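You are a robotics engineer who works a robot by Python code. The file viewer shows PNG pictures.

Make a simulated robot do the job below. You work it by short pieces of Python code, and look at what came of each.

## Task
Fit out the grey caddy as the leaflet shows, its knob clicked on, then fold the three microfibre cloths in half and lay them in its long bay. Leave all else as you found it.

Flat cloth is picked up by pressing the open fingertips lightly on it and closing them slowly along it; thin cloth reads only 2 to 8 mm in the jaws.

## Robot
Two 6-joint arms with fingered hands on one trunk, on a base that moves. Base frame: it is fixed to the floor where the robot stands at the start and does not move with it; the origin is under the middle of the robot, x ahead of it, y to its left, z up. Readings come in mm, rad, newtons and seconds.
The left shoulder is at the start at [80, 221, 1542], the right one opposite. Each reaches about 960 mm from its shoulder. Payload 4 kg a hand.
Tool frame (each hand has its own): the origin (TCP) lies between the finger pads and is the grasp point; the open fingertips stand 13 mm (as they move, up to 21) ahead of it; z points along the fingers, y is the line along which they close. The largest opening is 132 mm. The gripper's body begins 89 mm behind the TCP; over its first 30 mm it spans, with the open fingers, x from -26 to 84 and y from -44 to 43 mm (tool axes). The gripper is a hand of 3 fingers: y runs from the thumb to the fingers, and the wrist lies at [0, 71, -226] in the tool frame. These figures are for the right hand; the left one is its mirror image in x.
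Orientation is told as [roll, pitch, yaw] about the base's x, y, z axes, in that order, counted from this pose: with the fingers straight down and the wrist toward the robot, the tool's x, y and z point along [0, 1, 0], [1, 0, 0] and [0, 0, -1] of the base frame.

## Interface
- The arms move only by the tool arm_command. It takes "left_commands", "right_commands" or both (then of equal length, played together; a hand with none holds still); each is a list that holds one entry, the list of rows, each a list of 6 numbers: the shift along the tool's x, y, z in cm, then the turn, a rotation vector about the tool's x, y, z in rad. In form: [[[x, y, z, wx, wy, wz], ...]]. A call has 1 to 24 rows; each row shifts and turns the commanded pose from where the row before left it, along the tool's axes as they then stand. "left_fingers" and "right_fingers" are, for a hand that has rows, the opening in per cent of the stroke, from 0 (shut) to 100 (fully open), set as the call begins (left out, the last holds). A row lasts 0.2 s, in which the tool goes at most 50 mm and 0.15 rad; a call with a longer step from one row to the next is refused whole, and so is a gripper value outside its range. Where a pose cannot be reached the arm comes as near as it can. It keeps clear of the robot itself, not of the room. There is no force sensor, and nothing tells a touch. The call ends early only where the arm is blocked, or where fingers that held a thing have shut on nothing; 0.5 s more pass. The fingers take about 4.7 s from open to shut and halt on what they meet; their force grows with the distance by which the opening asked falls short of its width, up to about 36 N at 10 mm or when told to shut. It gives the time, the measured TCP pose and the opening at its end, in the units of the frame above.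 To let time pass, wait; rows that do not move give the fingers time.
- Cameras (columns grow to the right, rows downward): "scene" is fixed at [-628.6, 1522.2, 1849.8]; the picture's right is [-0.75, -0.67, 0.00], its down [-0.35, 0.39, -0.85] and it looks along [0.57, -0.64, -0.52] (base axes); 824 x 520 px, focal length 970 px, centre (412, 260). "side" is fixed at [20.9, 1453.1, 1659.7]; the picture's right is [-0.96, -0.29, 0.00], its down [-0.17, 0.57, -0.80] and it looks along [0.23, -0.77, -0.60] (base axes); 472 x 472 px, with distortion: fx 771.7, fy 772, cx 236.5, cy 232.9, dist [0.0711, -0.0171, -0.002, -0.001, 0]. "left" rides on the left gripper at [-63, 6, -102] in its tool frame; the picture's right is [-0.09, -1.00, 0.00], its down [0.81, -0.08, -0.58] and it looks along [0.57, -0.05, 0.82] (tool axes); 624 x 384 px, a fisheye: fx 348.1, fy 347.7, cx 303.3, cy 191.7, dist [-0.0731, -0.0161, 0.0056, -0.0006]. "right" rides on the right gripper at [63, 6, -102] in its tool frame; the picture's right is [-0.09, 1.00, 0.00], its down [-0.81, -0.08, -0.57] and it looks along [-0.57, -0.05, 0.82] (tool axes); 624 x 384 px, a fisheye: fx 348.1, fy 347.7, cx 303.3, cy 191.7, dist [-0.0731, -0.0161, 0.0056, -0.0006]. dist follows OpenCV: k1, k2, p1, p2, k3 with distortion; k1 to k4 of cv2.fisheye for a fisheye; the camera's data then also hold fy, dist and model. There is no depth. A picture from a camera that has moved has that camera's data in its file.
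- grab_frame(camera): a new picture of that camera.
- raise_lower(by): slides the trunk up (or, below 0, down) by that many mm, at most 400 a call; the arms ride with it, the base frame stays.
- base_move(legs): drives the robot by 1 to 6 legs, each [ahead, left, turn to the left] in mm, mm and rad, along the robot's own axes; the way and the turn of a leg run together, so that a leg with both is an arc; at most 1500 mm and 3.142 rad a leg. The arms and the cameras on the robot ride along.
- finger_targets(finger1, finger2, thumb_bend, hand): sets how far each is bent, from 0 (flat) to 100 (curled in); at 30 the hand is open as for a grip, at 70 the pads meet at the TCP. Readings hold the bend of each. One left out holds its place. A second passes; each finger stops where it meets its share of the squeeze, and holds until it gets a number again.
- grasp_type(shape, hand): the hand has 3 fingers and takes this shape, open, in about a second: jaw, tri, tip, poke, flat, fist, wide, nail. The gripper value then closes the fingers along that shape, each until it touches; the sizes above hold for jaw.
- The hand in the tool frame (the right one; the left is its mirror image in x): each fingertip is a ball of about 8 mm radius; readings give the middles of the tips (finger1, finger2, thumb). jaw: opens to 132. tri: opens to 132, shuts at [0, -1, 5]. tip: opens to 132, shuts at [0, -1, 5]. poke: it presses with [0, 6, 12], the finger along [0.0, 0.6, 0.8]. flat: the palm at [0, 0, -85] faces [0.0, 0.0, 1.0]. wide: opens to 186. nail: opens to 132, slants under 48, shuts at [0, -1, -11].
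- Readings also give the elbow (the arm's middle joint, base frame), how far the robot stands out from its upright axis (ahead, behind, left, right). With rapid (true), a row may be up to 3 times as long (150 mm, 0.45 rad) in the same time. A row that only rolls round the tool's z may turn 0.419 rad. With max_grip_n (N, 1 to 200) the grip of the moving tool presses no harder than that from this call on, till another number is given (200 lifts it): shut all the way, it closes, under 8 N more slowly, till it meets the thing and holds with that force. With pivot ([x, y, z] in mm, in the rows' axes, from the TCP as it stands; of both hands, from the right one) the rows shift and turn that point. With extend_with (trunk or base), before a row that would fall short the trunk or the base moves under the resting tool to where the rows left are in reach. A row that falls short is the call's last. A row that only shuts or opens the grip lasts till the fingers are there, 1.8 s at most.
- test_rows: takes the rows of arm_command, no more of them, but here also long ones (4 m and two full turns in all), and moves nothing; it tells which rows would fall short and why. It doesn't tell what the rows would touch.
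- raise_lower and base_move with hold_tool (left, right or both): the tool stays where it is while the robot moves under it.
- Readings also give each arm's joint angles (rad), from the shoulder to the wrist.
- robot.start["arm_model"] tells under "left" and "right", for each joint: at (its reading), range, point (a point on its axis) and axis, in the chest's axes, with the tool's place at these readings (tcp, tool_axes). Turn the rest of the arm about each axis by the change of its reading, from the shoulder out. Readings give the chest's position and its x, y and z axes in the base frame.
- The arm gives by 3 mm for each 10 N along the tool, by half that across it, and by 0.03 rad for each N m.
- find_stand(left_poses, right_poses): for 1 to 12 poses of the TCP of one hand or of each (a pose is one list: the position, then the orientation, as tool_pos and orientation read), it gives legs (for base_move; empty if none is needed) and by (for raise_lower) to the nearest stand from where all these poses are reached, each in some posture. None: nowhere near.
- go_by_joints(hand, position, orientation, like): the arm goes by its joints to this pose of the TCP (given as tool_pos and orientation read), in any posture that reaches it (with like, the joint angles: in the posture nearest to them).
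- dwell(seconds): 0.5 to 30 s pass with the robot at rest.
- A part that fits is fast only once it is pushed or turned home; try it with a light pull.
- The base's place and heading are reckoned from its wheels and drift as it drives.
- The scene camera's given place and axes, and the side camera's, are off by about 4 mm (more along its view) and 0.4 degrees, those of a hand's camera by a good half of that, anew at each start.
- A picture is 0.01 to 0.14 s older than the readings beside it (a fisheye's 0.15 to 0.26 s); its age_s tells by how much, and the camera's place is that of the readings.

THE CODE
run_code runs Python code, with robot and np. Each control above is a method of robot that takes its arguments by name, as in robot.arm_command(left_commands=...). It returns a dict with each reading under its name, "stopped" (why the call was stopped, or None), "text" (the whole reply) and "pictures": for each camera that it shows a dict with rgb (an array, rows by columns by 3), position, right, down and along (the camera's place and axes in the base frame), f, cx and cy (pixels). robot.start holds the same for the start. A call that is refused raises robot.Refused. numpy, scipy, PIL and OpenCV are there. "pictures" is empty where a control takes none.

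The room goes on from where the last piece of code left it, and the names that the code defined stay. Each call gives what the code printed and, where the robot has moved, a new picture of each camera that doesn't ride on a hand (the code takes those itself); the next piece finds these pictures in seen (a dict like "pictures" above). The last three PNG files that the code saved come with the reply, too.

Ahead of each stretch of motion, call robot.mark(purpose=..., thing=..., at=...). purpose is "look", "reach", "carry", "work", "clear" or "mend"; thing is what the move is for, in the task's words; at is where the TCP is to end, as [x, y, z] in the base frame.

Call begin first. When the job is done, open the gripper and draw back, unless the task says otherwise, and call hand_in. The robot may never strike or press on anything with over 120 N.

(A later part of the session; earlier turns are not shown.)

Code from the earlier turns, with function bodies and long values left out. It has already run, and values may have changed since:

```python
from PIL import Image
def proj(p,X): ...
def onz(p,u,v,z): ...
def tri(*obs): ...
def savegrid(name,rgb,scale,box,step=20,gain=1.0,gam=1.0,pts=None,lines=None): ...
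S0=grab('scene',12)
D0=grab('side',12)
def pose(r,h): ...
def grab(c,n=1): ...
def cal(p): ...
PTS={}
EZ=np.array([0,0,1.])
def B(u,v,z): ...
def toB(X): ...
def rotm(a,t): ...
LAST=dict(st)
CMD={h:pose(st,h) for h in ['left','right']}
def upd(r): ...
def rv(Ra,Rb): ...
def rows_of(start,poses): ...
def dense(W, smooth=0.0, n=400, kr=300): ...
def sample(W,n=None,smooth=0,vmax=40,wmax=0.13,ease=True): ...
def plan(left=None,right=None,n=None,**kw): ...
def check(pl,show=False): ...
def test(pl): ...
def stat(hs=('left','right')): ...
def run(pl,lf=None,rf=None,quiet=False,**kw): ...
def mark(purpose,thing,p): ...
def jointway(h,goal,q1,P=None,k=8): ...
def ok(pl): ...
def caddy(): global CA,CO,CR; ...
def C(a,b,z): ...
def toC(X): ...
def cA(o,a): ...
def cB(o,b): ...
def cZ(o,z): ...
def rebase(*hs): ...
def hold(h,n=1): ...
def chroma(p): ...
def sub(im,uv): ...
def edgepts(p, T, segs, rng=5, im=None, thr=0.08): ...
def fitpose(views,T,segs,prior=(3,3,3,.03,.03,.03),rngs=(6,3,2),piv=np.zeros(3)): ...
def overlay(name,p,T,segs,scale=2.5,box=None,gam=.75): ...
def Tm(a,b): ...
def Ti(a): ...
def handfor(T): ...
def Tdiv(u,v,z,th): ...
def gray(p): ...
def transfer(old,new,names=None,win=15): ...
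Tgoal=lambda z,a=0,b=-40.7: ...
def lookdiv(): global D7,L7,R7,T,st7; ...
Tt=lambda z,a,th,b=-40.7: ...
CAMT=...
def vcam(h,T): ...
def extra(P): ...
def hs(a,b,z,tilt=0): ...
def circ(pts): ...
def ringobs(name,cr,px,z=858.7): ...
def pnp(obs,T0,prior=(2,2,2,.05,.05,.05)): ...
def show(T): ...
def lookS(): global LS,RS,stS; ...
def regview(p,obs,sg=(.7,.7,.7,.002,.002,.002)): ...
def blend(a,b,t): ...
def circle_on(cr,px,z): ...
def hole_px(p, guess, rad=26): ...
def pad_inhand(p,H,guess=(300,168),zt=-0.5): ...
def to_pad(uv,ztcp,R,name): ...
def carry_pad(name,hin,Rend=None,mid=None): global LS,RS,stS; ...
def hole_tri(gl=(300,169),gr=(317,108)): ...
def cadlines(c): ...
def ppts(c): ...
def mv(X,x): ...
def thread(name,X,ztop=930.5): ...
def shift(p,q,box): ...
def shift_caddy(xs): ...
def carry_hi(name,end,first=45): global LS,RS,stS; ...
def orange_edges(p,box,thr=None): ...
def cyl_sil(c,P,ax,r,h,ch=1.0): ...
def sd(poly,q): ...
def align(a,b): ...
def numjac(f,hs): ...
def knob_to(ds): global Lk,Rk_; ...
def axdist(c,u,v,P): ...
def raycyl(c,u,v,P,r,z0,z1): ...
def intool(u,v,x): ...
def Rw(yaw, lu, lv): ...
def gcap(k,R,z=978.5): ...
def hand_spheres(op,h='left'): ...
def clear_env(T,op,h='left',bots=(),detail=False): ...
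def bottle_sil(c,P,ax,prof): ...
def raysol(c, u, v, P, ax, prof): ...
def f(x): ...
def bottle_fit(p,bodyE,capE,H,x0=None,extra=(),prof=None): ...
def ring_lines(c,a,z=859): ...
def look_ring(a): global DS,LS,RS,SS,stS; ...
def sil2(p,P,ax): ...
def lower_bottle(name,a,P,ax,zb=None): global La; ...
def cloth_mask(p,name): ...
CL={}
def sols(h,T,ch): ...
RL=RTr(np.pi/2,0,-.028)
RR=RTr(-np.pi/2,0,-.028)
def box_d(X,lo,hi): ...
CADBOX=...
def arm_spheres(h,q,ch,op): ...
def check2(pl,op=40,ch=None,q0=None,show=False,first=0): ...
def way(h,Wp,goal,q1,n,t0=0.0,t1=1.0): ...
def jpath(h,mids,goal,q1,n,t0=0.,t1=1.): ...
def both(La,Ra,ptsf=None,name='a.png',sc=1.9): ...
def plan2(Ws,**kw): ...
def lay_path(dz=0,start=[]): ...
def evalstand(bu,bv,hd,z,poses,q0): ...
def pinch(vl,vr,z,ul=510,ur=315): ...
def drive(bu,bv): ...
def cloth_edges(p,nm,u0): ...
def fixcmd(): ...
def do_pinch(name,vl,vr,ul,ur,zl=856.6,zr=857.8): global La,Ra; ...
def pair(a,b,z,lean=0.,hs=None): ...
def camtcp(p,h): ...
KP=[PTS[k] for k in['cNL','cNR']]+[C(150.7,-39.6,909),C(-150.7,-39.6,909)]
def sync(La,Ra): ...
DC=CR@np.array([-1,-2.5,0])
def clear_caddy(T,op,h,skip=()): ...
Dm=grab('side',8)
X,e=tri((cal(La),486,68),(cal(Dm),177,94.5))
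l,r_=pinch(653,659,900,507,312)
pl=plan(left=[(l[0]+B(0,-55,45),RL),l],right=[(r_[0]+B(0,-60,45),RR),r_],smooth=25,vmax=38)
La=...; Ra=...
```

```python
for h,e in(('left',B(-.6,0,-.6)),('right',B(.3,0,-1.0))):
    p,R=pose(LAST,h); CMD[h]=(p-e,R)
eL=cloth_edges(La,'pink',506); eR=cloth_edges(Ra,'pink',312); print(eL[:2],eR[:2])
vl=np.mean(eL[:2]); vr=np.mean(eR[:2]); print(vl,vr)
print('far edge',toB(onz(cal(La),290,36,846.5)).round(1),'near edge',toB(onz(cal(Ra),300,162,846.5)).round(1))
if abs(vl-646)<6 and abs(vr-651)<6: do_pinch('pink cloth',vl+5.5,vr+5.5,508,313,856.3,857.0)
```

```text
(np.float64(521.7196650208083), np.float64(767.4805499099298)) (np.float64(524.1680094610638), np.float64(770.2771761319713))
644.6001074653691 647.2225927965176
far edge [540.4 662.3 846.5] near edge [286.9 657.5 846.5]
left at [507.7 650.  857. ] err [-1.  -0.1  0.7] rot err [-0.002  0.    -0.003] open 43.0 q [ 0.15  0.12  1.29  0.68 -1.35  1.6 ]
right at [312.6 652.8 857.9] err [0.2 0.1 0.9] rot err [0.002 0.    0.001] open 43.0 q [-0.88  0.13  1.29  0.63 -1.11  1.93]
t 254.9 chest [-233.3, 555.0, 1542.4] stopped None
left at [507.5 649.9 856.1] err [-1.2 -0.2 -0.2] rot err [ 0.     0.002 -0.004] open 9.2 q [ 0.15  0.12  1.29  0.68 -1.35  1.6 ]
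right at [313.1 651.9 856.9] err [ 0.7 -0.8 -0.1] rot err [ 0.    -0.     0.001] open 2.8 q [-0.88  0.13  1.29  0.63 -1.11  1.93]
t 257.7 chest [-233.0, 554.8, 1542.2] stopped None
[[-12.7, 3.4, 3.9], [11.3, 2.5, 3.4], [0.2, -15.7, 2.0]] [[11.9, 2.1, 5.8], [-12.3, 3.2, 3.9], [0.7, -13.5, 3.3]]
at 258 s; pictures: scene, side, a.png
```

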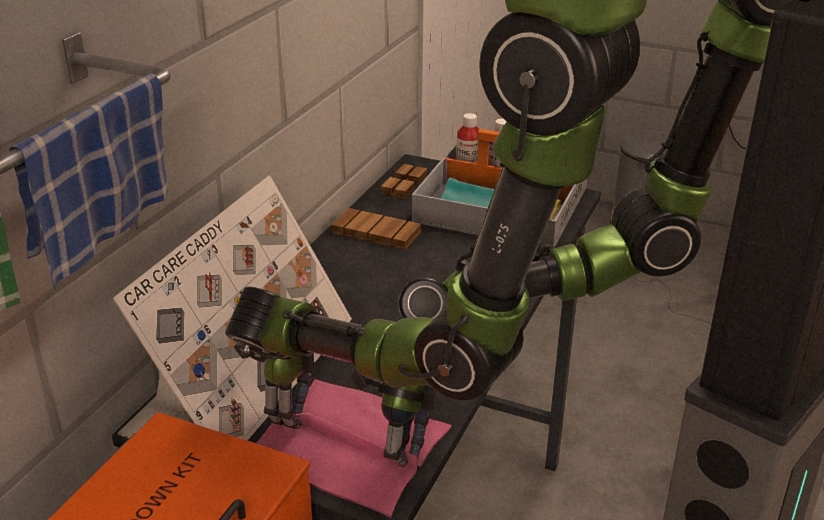

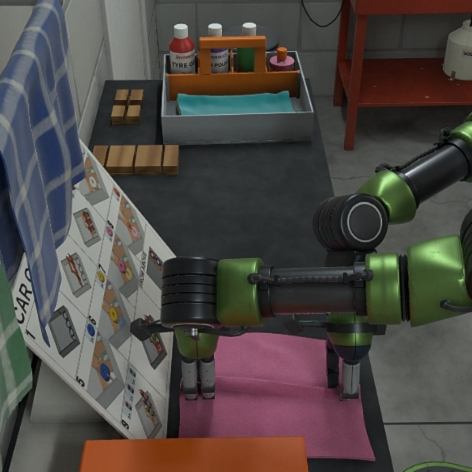

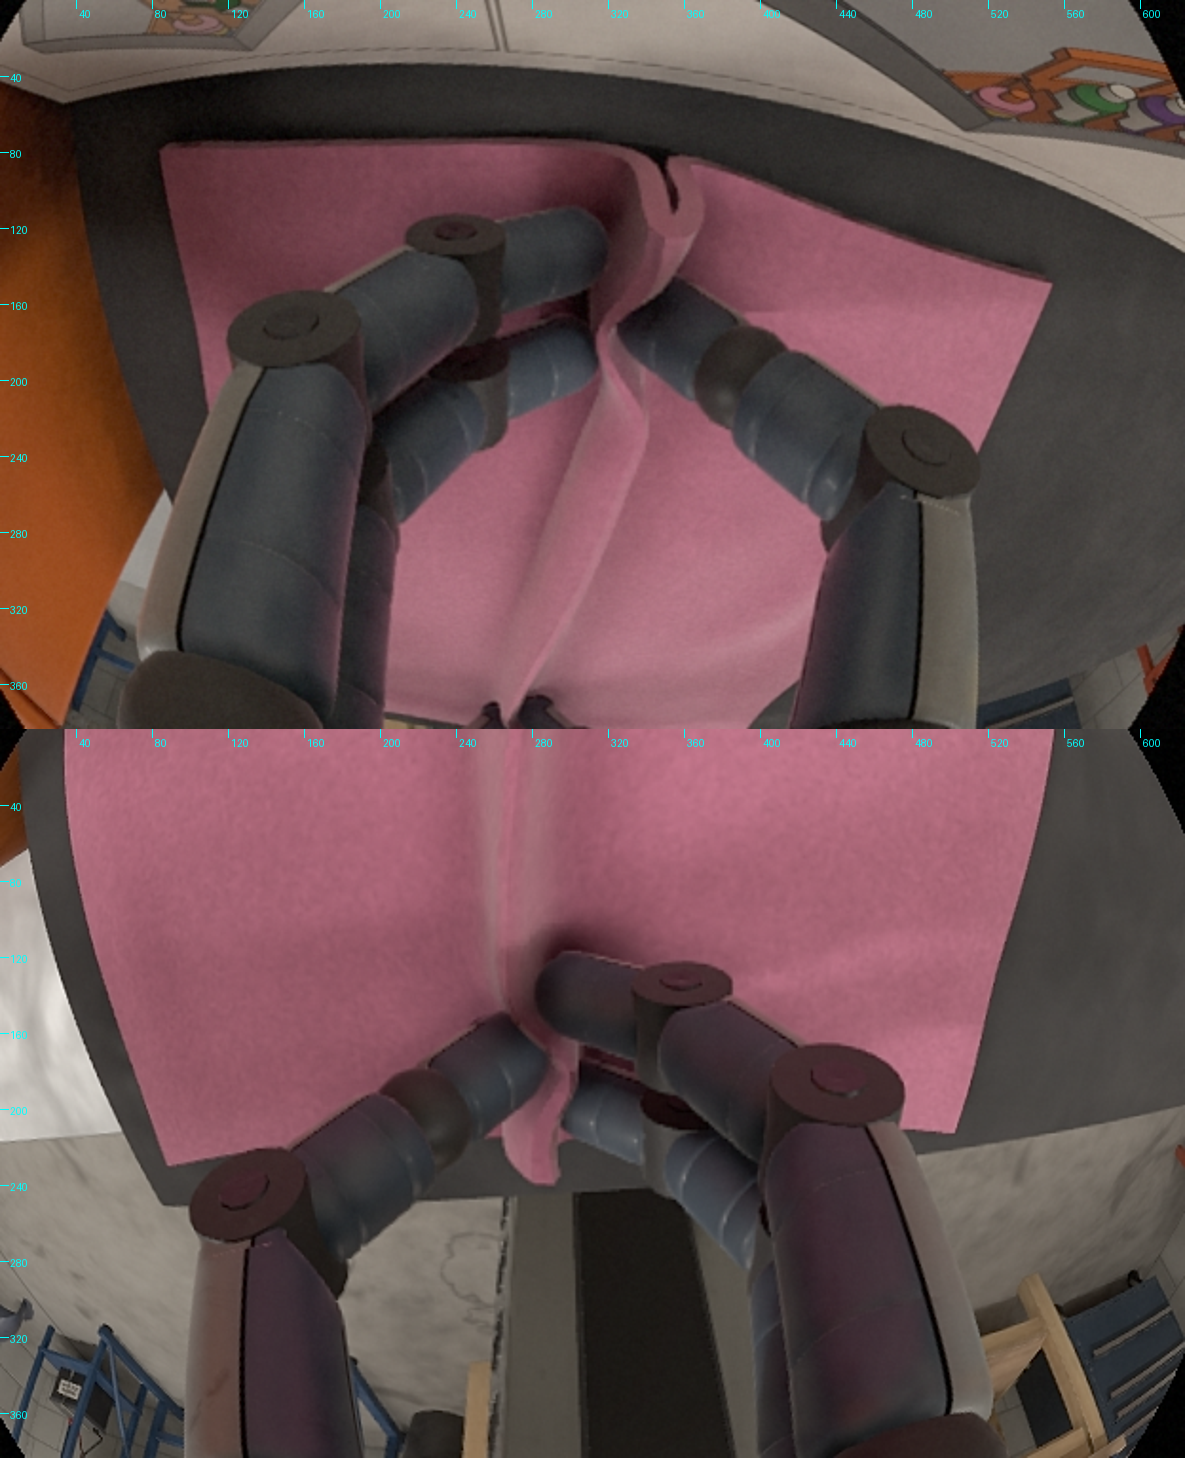

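```python
POL=np.array([0,-6.3,0]); POR=np.array([0,-5.4,0]); HS=97.3; DC=np.zeros(3)
m=toC((CMD['left'][0]+CMD['left'][1]@POL+CMD['right'][0]+CMD['right'][1]@POR)/2); print(m)
x,y,_=LAST['robot x, y, heading']; sh=CR.T@(np.array([x,y,0])-B(-20,72,0))
pl=plan2([(m[0],m[1]-2,900),(m[0]-3,m[1]-14,955),(sh[0]-6,sh[1]+255,1010)],smooth=20,vmax=26); check2(pl,op=5)
if ok(pl):
    mark('carry','pink cloth',pair(0,20,895)[0][0]); run(pl); drive(-20,72)
    La=grab('left',3); Ra=grab('right',3); La=grab('left',3); Ra=grab('right',3); Sm=grab('scene',6)
    savegrid('a.png',La['rgb'],3.2,(250,0,624,384),gam=.7,step=10,pts=[proj(cal(La),X) for X in KP])
    savegrid('b.png',Ra['rgb'],3,(220,0,624,200),gam=.7,step=10,pts=[proj(cal(Ra),X) for X in KP]); savegrid('c.png',Sm['rgb'],5,(380,130,620,330),gam=.75)
```

```text
[ -5.969 825.344 856.486]
arm-arm 55 at row 7 of 8
left margin 0.37 max dq 0.10 end [ 0.06  0.1   1.77  0.64 -1.63  1.98] {} wall/leaf 26
right margin 0.44 max dq 0.09 end [-0.77  0.03  1.85  0.6  -1.57  2.09] {} wall/leaf 195
left at [ 495.2  615.7 1009.4] err [-1.1 -0.6 -0.8] rot err [ 0.002 -0.003 -0.004] open 9.0 q [ 0.06  0.09  1.79  0.64 -1.63  1.98]
right at [ 301.3  598.6 1009.6] err [-0.9  0.  -0.6] rot err [-0.007 -0.002 -0.004] open 2.8 q [-0.78  0.02  1.87  0.59 -1.57  2.1 ]
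t 259.9 chest [-232.7, 554.8, 1542.3] stopped None
base [-15.8  66.4   0. ] 0.005 None
left at [ 531.4   83.1 1009.3] err [ 2.1 -3.7 -0.9] rot err [ 0.002 -0.003 -0.003] open 9.0 q [ 0.06  0.09  1.78  0.64 -1.63  1.98]
right at [ 338.2   64.8 1009.3] err [ 2.9 -3.5 -0.9] rot err [-0.003 -0.    -0.002] open 2.8 q [-0.78  0.02  1.86  0.59 -1.57  2.1 ]
t 263.6 chest [-29.8, 57.4, 1542.3] stopped None
at 264 s; pictures: scene, side, a.png, b.png, c.png
```

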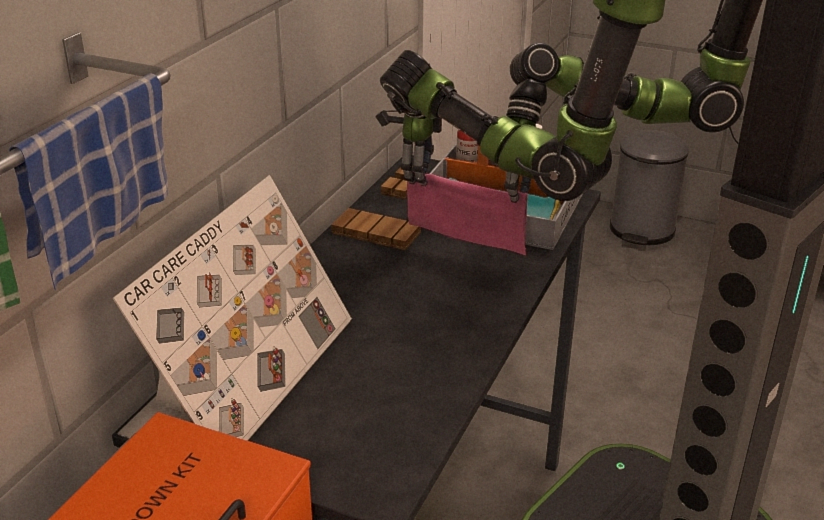

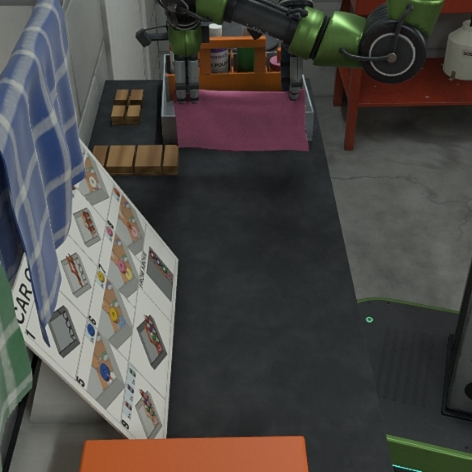

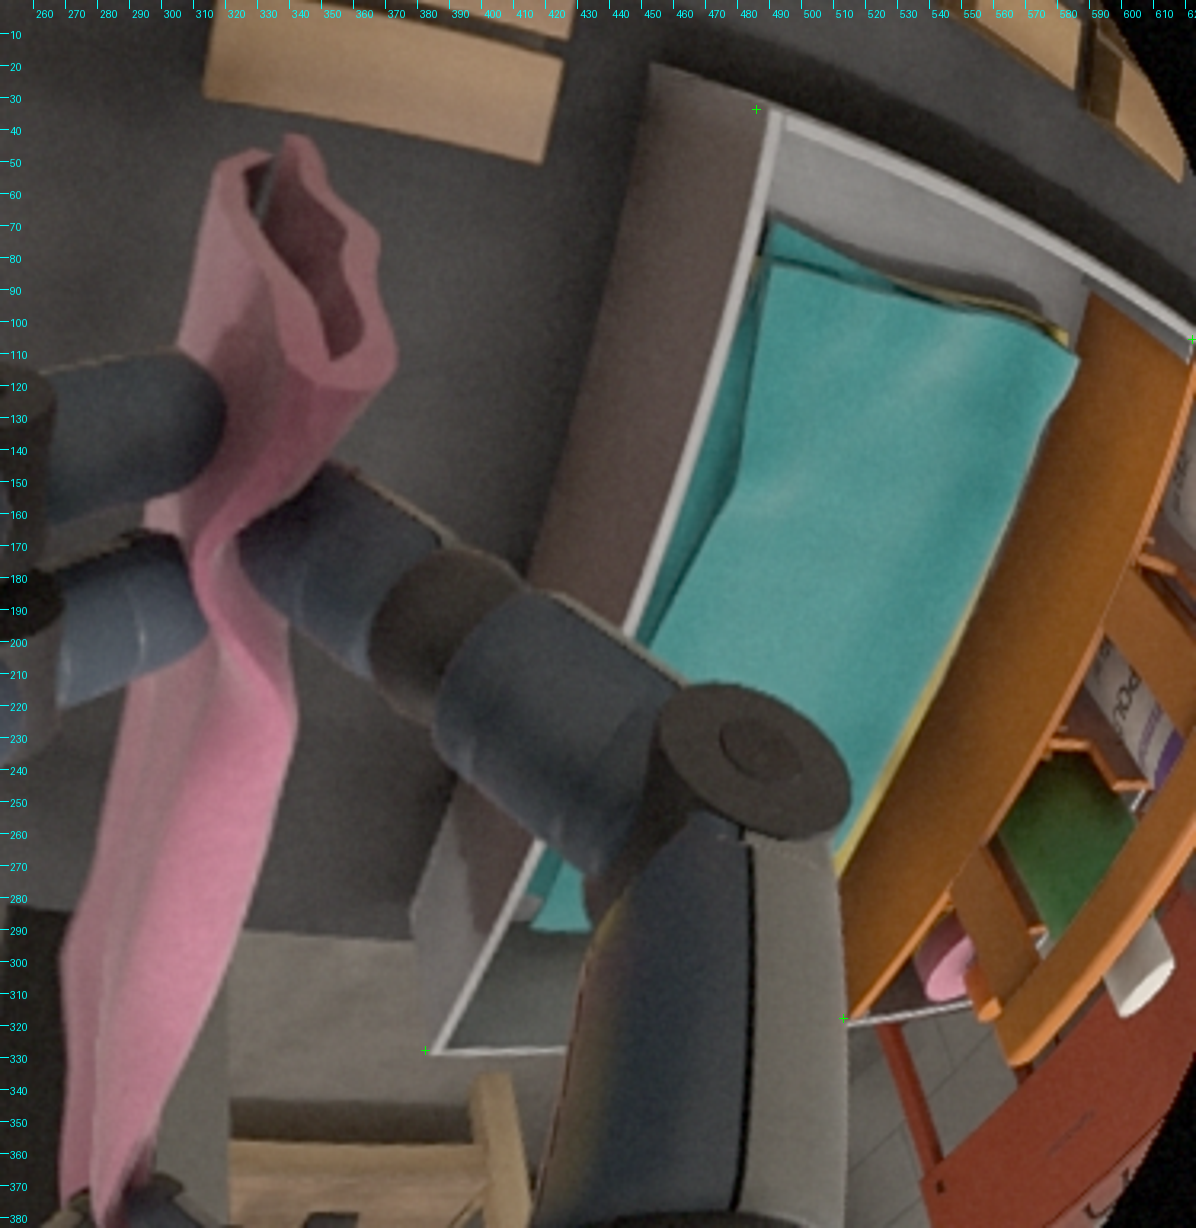

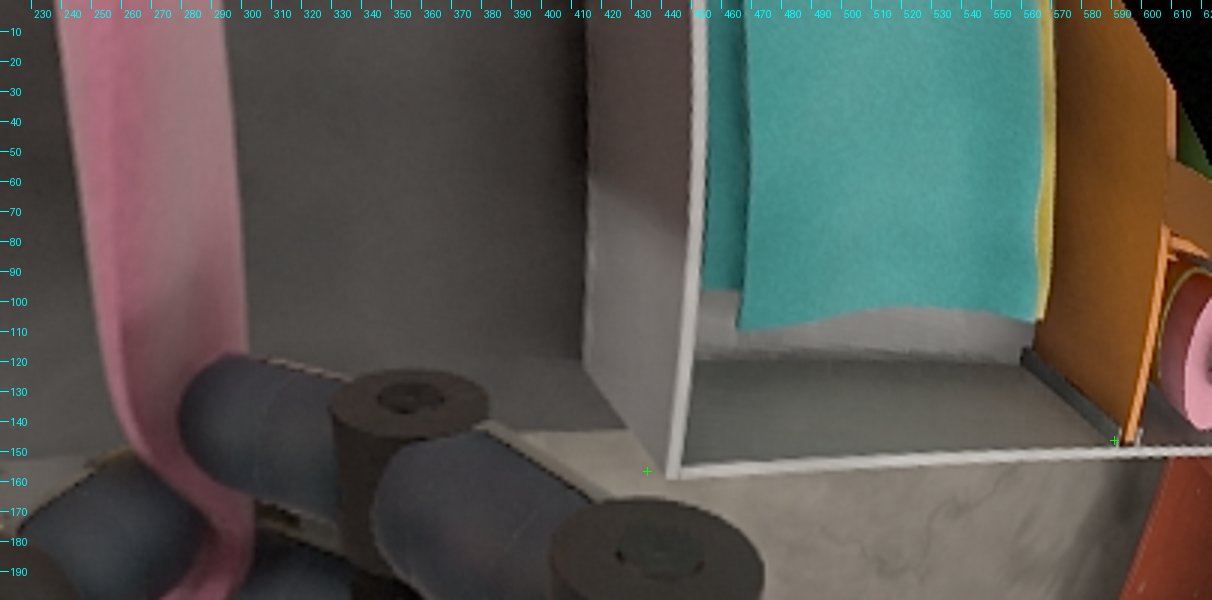

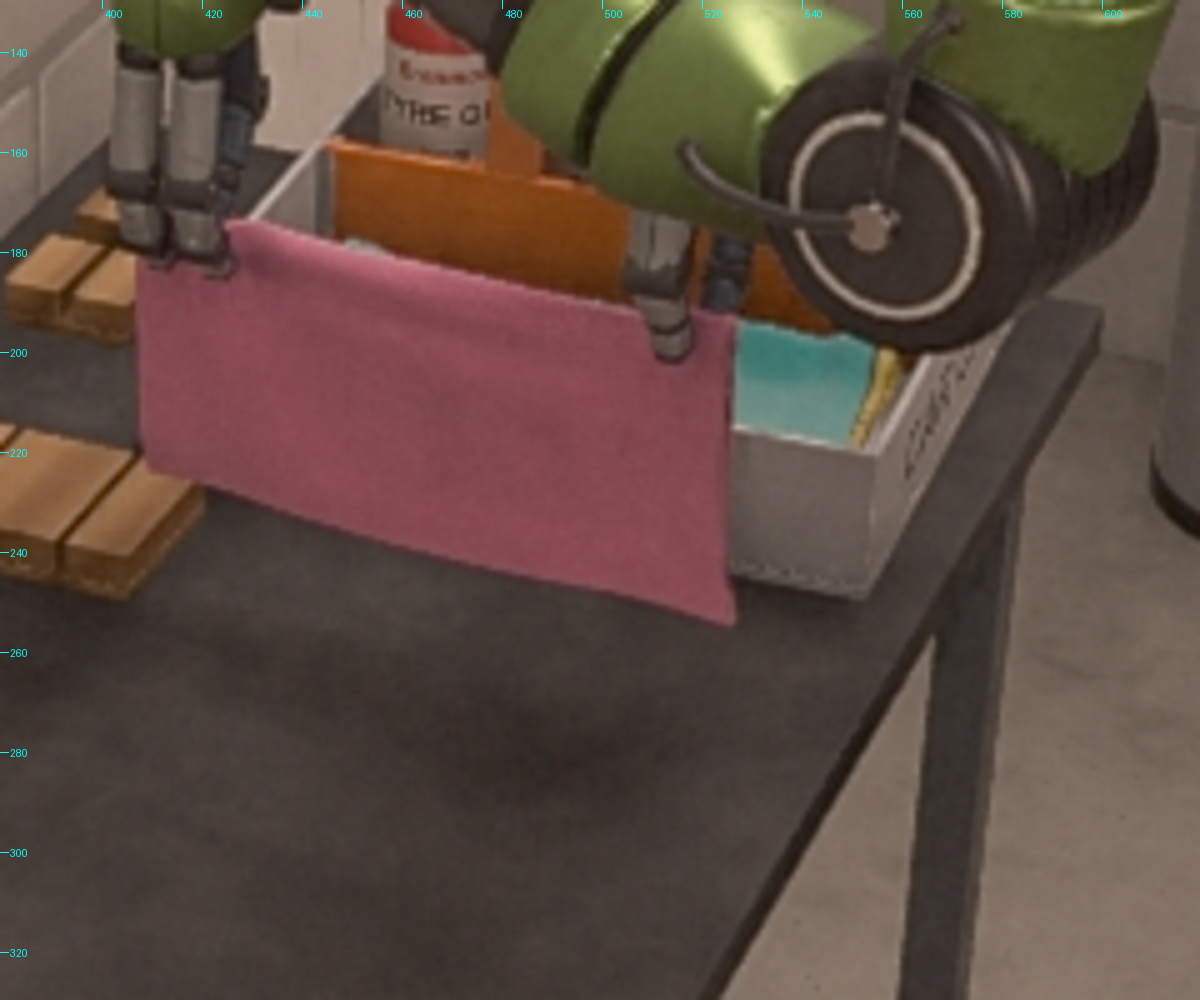

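```python
d1=onz(cal(La),491.5,35.5,910)-PTS['cNL']; d2=onz(cal(Ra),444,157.5,910)-PTS['cNR']; print(d1@CR,d2@CR)
DC=(d1+d2)/2; DC[2]=0
for h,p,e in(('left',La,B(-.6,0,-.8)),('right',Ra,B(.3,0,-.9))):
    R=np.array([p['right'],p['down'],p['along']]).T@CAMT[h][1].T; u_,_,vt=np.linalg.svd(R); t=camtcp(p,h)-e; print(h,toB(t-CMD[h][0]).round(1),(R@rv(CMD[h][1],u_@vt)).round(3)); CMD[h]=(t,u_@vt)
pl=plan2([(-2,200,1034),(0,152,1040),(0,137,1018),(0,126,980,.02),(0,105,966,.06),(0,79,942,.12),(0,51,916,.2),(0,22,896,.25)],smooth=14,vmax=20); Q=check2(pl,op=8)
if ok(pl):
    mark('carry','pink cloth',pl['left'][-1][0]); run(pl)
    La=grab('left',4); Ra=grab('right',4); both(La,Ra)
```

```text
[ 0.128 -4.573  0.023] [-1.089 -7.125  0.037]
left [ 3.9 -1.6 -0.1] [ 0.002 -0.003 -0.002]
right [ 3.1 -2.8 -0.1] [-0.003 -0.002 -0.003]
arm-arm 57 at row 0 of 17
left margin 0.38 max dq 0.08 end [-0.29  0.35  1.02  0.91 -0.95  1.82] {'wallB': 31, 'div': 31, 'bar': 28, 'post2': 26} wall/leaf 133
right margin 0.22 max dq 0.05 end [-0.31 -0.08  1.67  0.42 -1.6   1.54] {'wallF': 32, 'div': 24, 'bar': 17, 'post1': 16} wall/leaf 327
left at [ 535.5 -150.   894. ] err [-2.4 -1.4 -0.6] rot err [ 0.    -0.     0.006] open 8.8 q [-0.3   0.33  1.05  0.9  -0.94  1.83]
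right at [ 343.  -166.2  896.9] err [-0.7 -0.4 -0.6] rot err [ 0.002  0.002 -0.   ] open 2.8 q [-0.3  -0.09  1.68  0.42 -1.6   1.54]
t 269.0 chest [-29.9, 57.4, 1542.3] stopped None
at 269 s; pictures: scene, side, a.png
```

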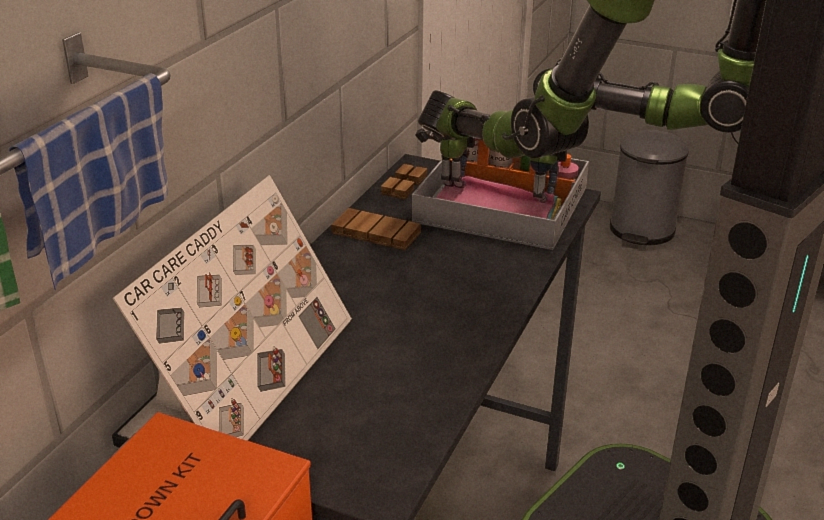

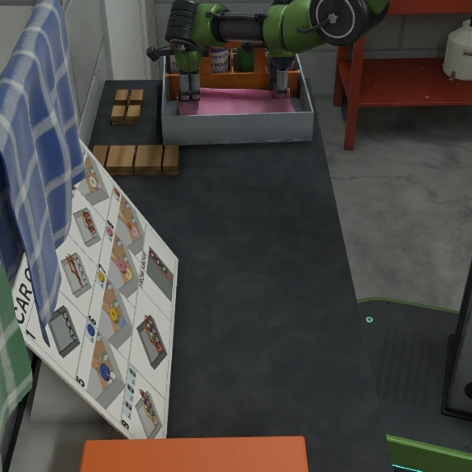

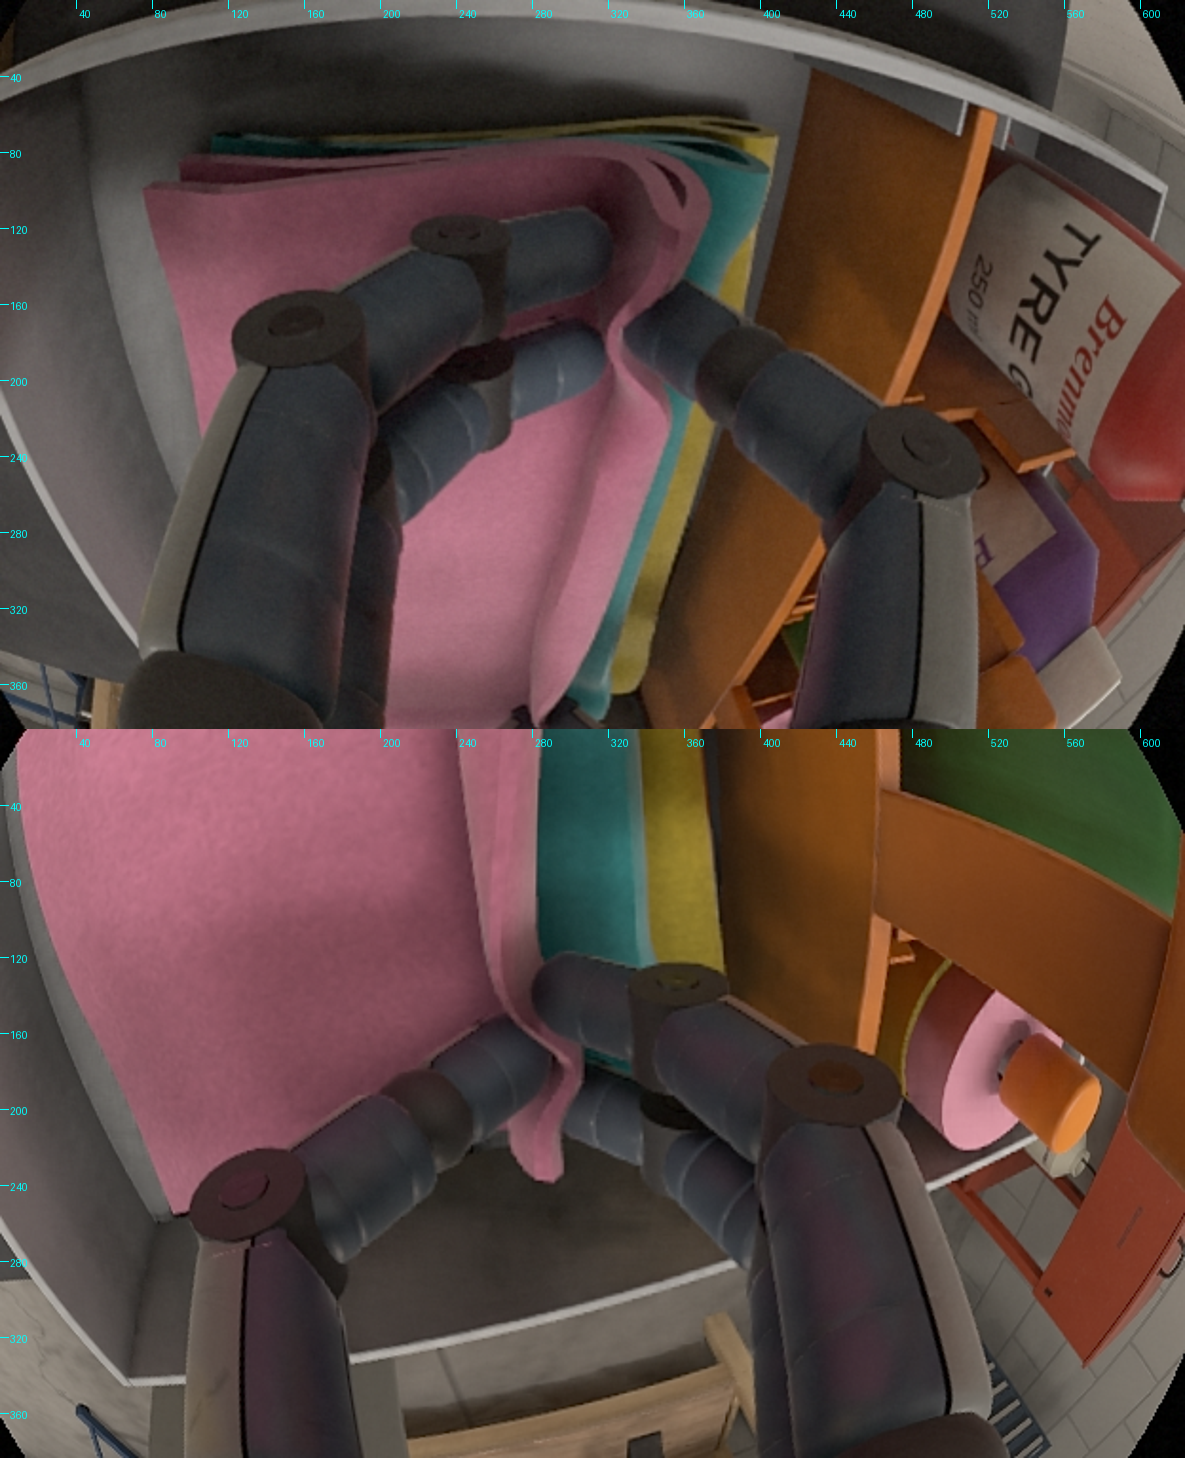

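```python
mark('clear','pink cloth',pair(-15,215,1025,0)[0][0])
run({h:[CMD[h]] for h in('left','right')},lf=20,rf=20,quiet=True); print(LAST['left_opening'],LAST['right_opening'])
pl=plan2([(0,29,922,.24),(0,65,958,.12),(-15,215,1025,0)],smooth=18,vmax=34); check2(pl,op=27)
print([round(min(min(clear_caddy(pl[h][i],min(27+5.6*(i+2),80),h).values()) for h in pl)) for i in range(len(pl['left']))])
if ok(pl): run(pl,lf=60,rf=60)
La=grab('left',4); Ra=grab('right',4); both(La,Ra); Sm=grab('scene',10); Dm=grab('side',10)
savegrid('b.png',Sm['rgb'],5,(380,90,620,270),gam=.75); savegrid('c.png',Dm['rgb'],6,(140,10,340,160),gam=.75)
```

```text
21.5 27.2
arm-arm 65 at row 8 of 9
left margin 0.39 max dq 0.14 end [-0.04  0.1   1.81  0.61 -1.61  2.08] {'wallB': 32, 'div': 35, 'bar': 21, 'post2': 25} wall/leaf 133
right margin 0.28 max dq 0.08 end [-0.69 -0.04  1.98  0.63 -1.65  2.06] {'wallF': 33, 'div': 28, 'bar': 9, 'post1': 15} wall/leaf 327
[7, 18, 37, 46, 59, 79, 87, 96, 103]
left at [ 514.9   42.5 1024.9] err [-2.1 -1.6 -0.3] rot err [-0.002 -0.     0.001] open 79.5 q [-0.05  0.09  1.83  0.61 -1.61  2.09]
right at [ 322.4   27.3 1024.2] err [-0.4  0.9 -1. ] rot err [-0.003  0.003  0.   ] open 78.5 q [-0.7  -0.04  1.98  0.62 -1.65  2.07]
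t 273.8 chest [-30.5, 58.5, 1542.3] stopped None
at 274 s; pictures: scene, side, a.png, b.png, c.png
```

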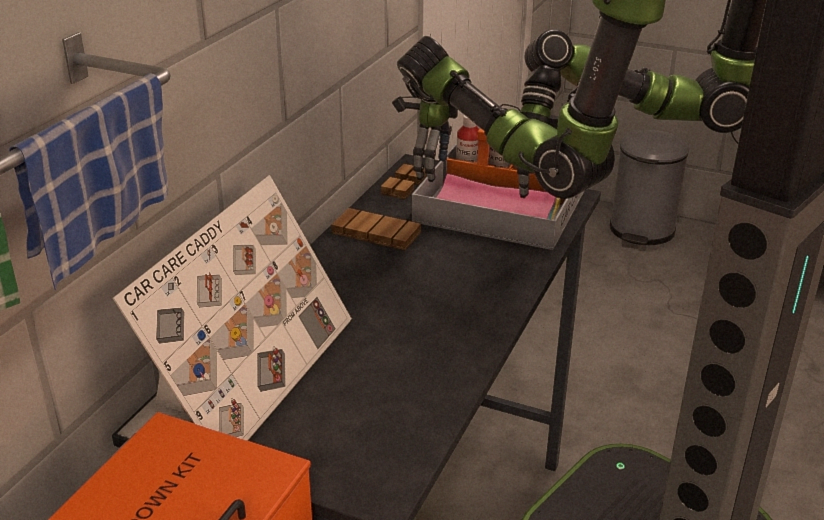

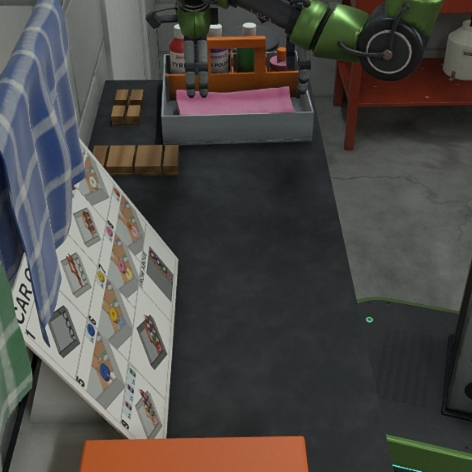

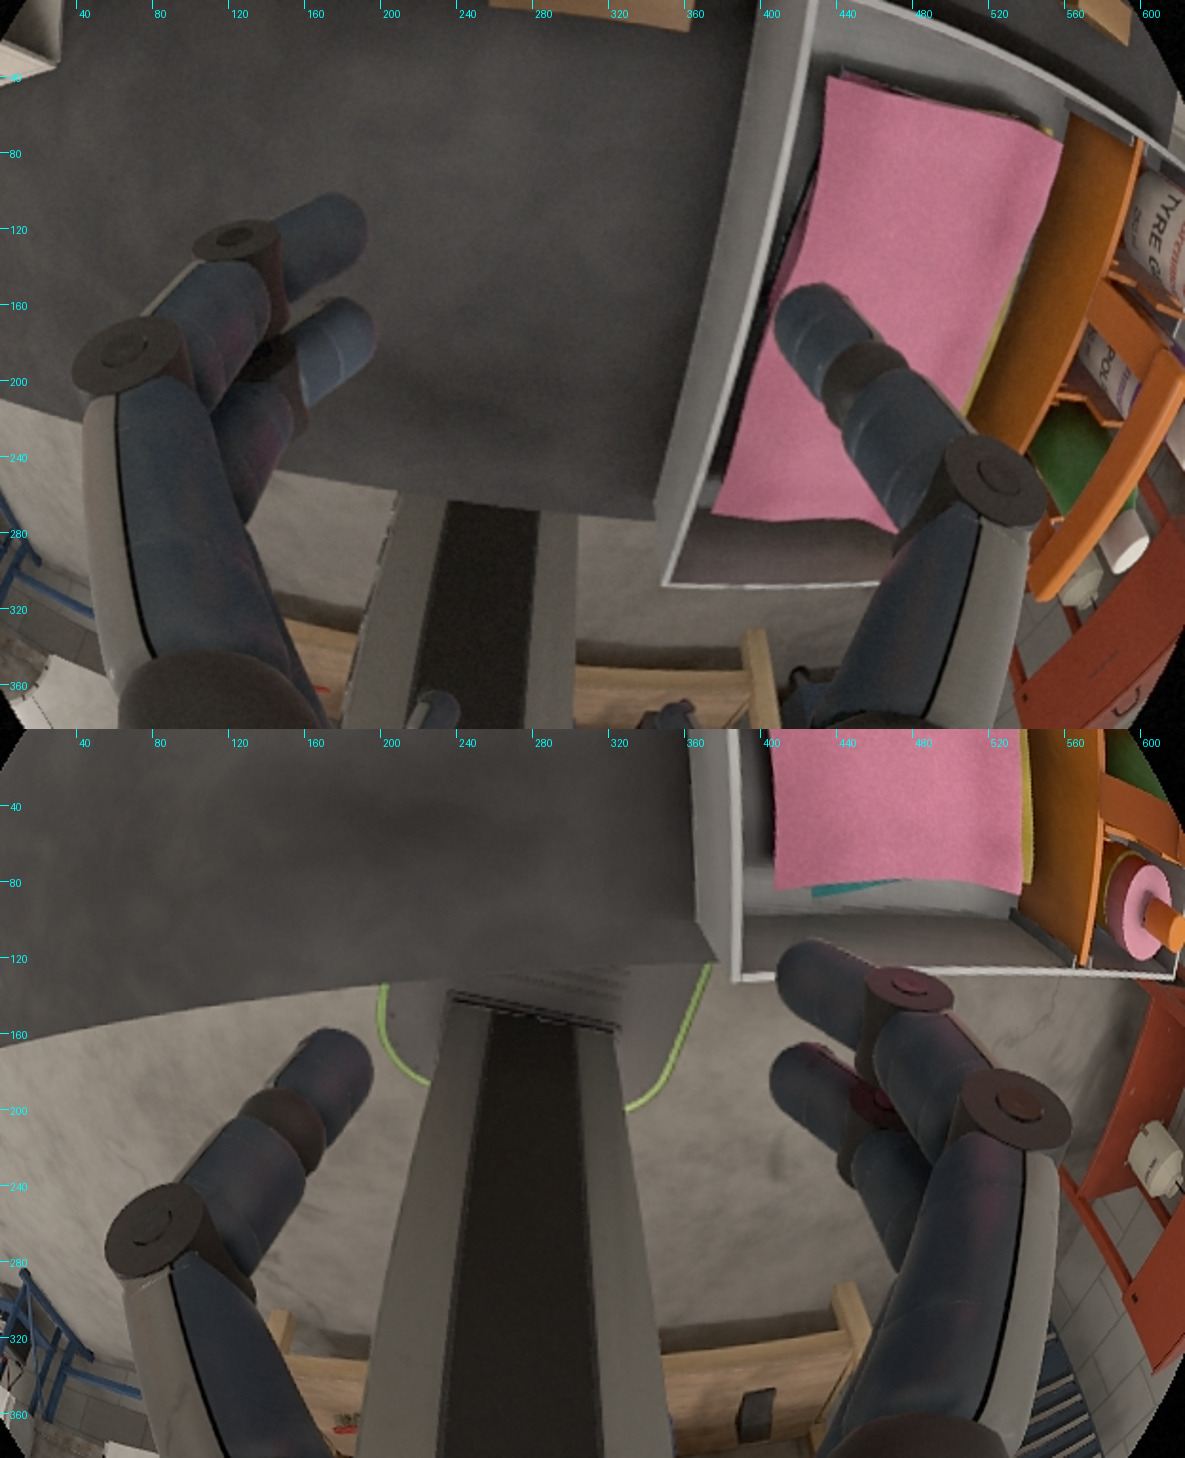

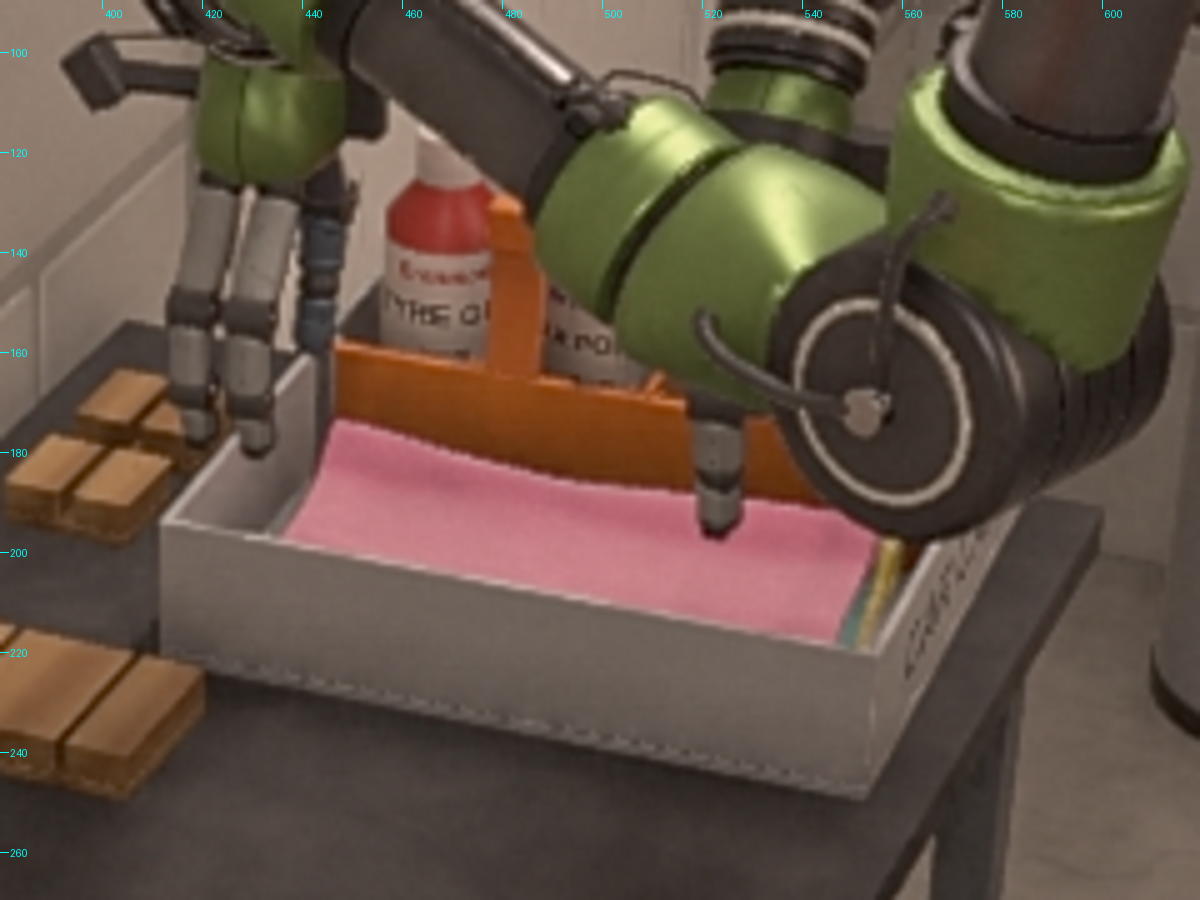

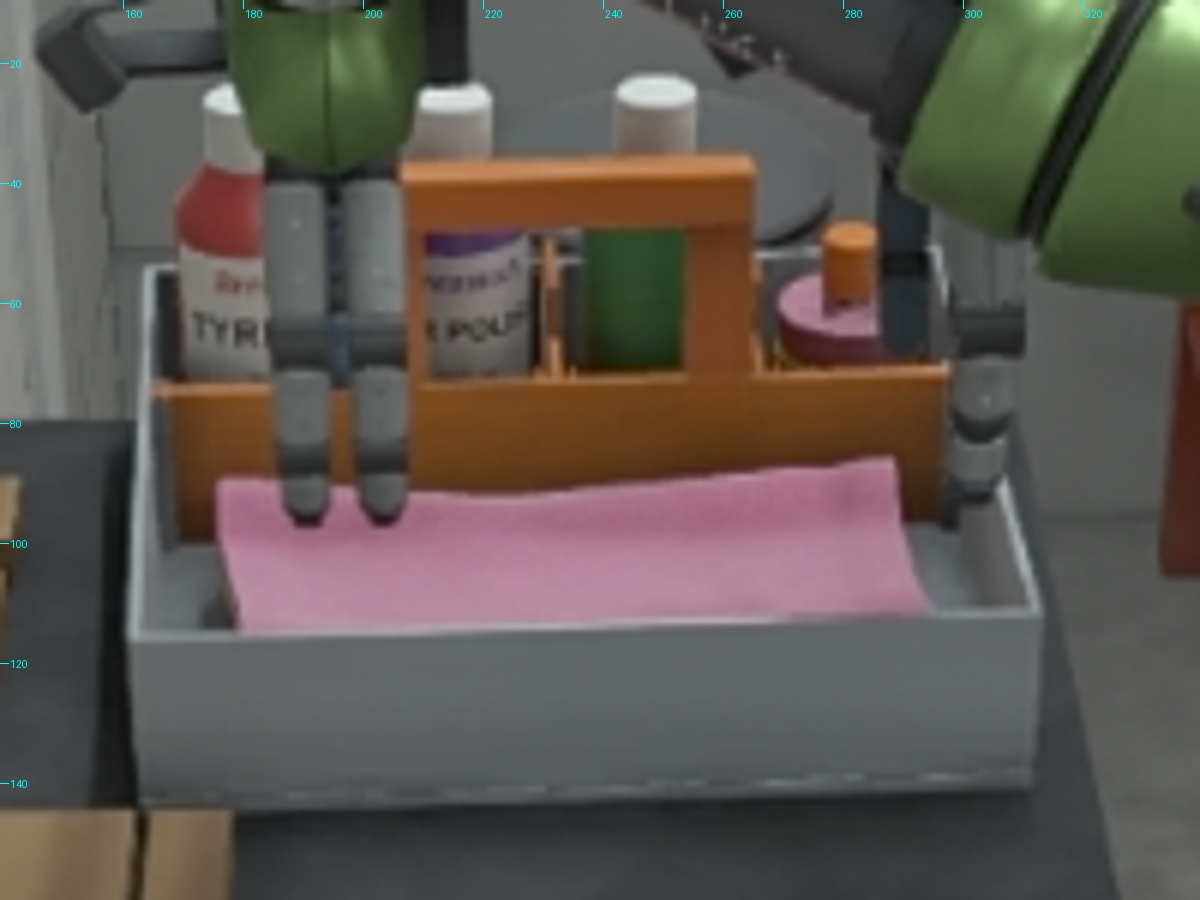

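```python
X,e=tri((cal(Sm),446.5,173.5),(cal(Dm),176,89.5)); print('pink fold far',toC(X).round(0),e)
X,e=tri((cal(Ra),536.5,86.5),(cal(Dm),288.5,86)); print('pink fold near',toC(X).round(0),e)
print('pink edges',[toC(onz(cal(La),u,v,872)-DC).round(0).tolist() for u,v in[(435,39),(375,270)]])
for nm,bx in [('leaflet',(130,270,175,330)),('box',(80,430,310,470)),('towel',(10,100,60,250))]: print('side',nm,shift(D0,Dm,bx))
for nm,bx in [('leaflet',(150,250,300,380)),('box',(120,400,310,510)),('towel',(30,90,160,260))]: print('scene',nm,shift(S0,Sm,bx))
a=Image.new('RGB',(1648,520)); a.paste(Image.fromarray(np.uint8(np.clip(S0['rgb'],0,255))),(0,0)); a.paste(Image.fromarray(np.uint8(np.clip(Sm['rgb'],0,255))),(824,0)); a.save('a.png')
```

```text
pink fold far [126.  13. 900.] [0.1, 0.1]
pink fold near [-122.   -4.  892.] [1.4, 1.4]
pink edges [[116.0, 126.0, 872.0], [-134.0, 124.0, 872.0]]
side leaflet (array([-0.03,  0.01], dtype=float32), 0.999)
side box (array([-0.36, -0.04], dtype=float32), 0.587)
side towel (array([-0.01,  0.01], dtype=float32), 0.999)
scene leaflet (array([-0.01,  0.  ], dtype=float32), 0.999)
scene box (array([0.02, 0.06], dtype=float32), 0.674)
scene towel (array([-0.01,  0.03], dtype=float32), 0.997)
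at 274 s; pictures: a.png
```

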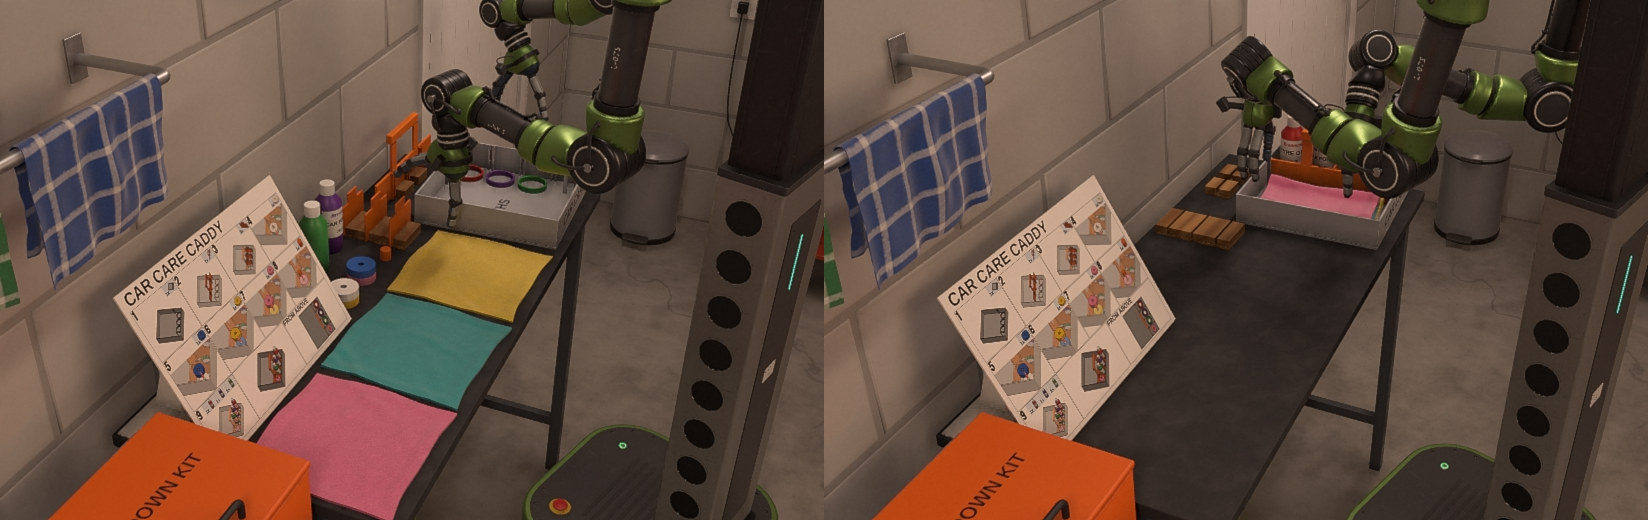

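Request:
hand_in()

```text
Handed in.
```

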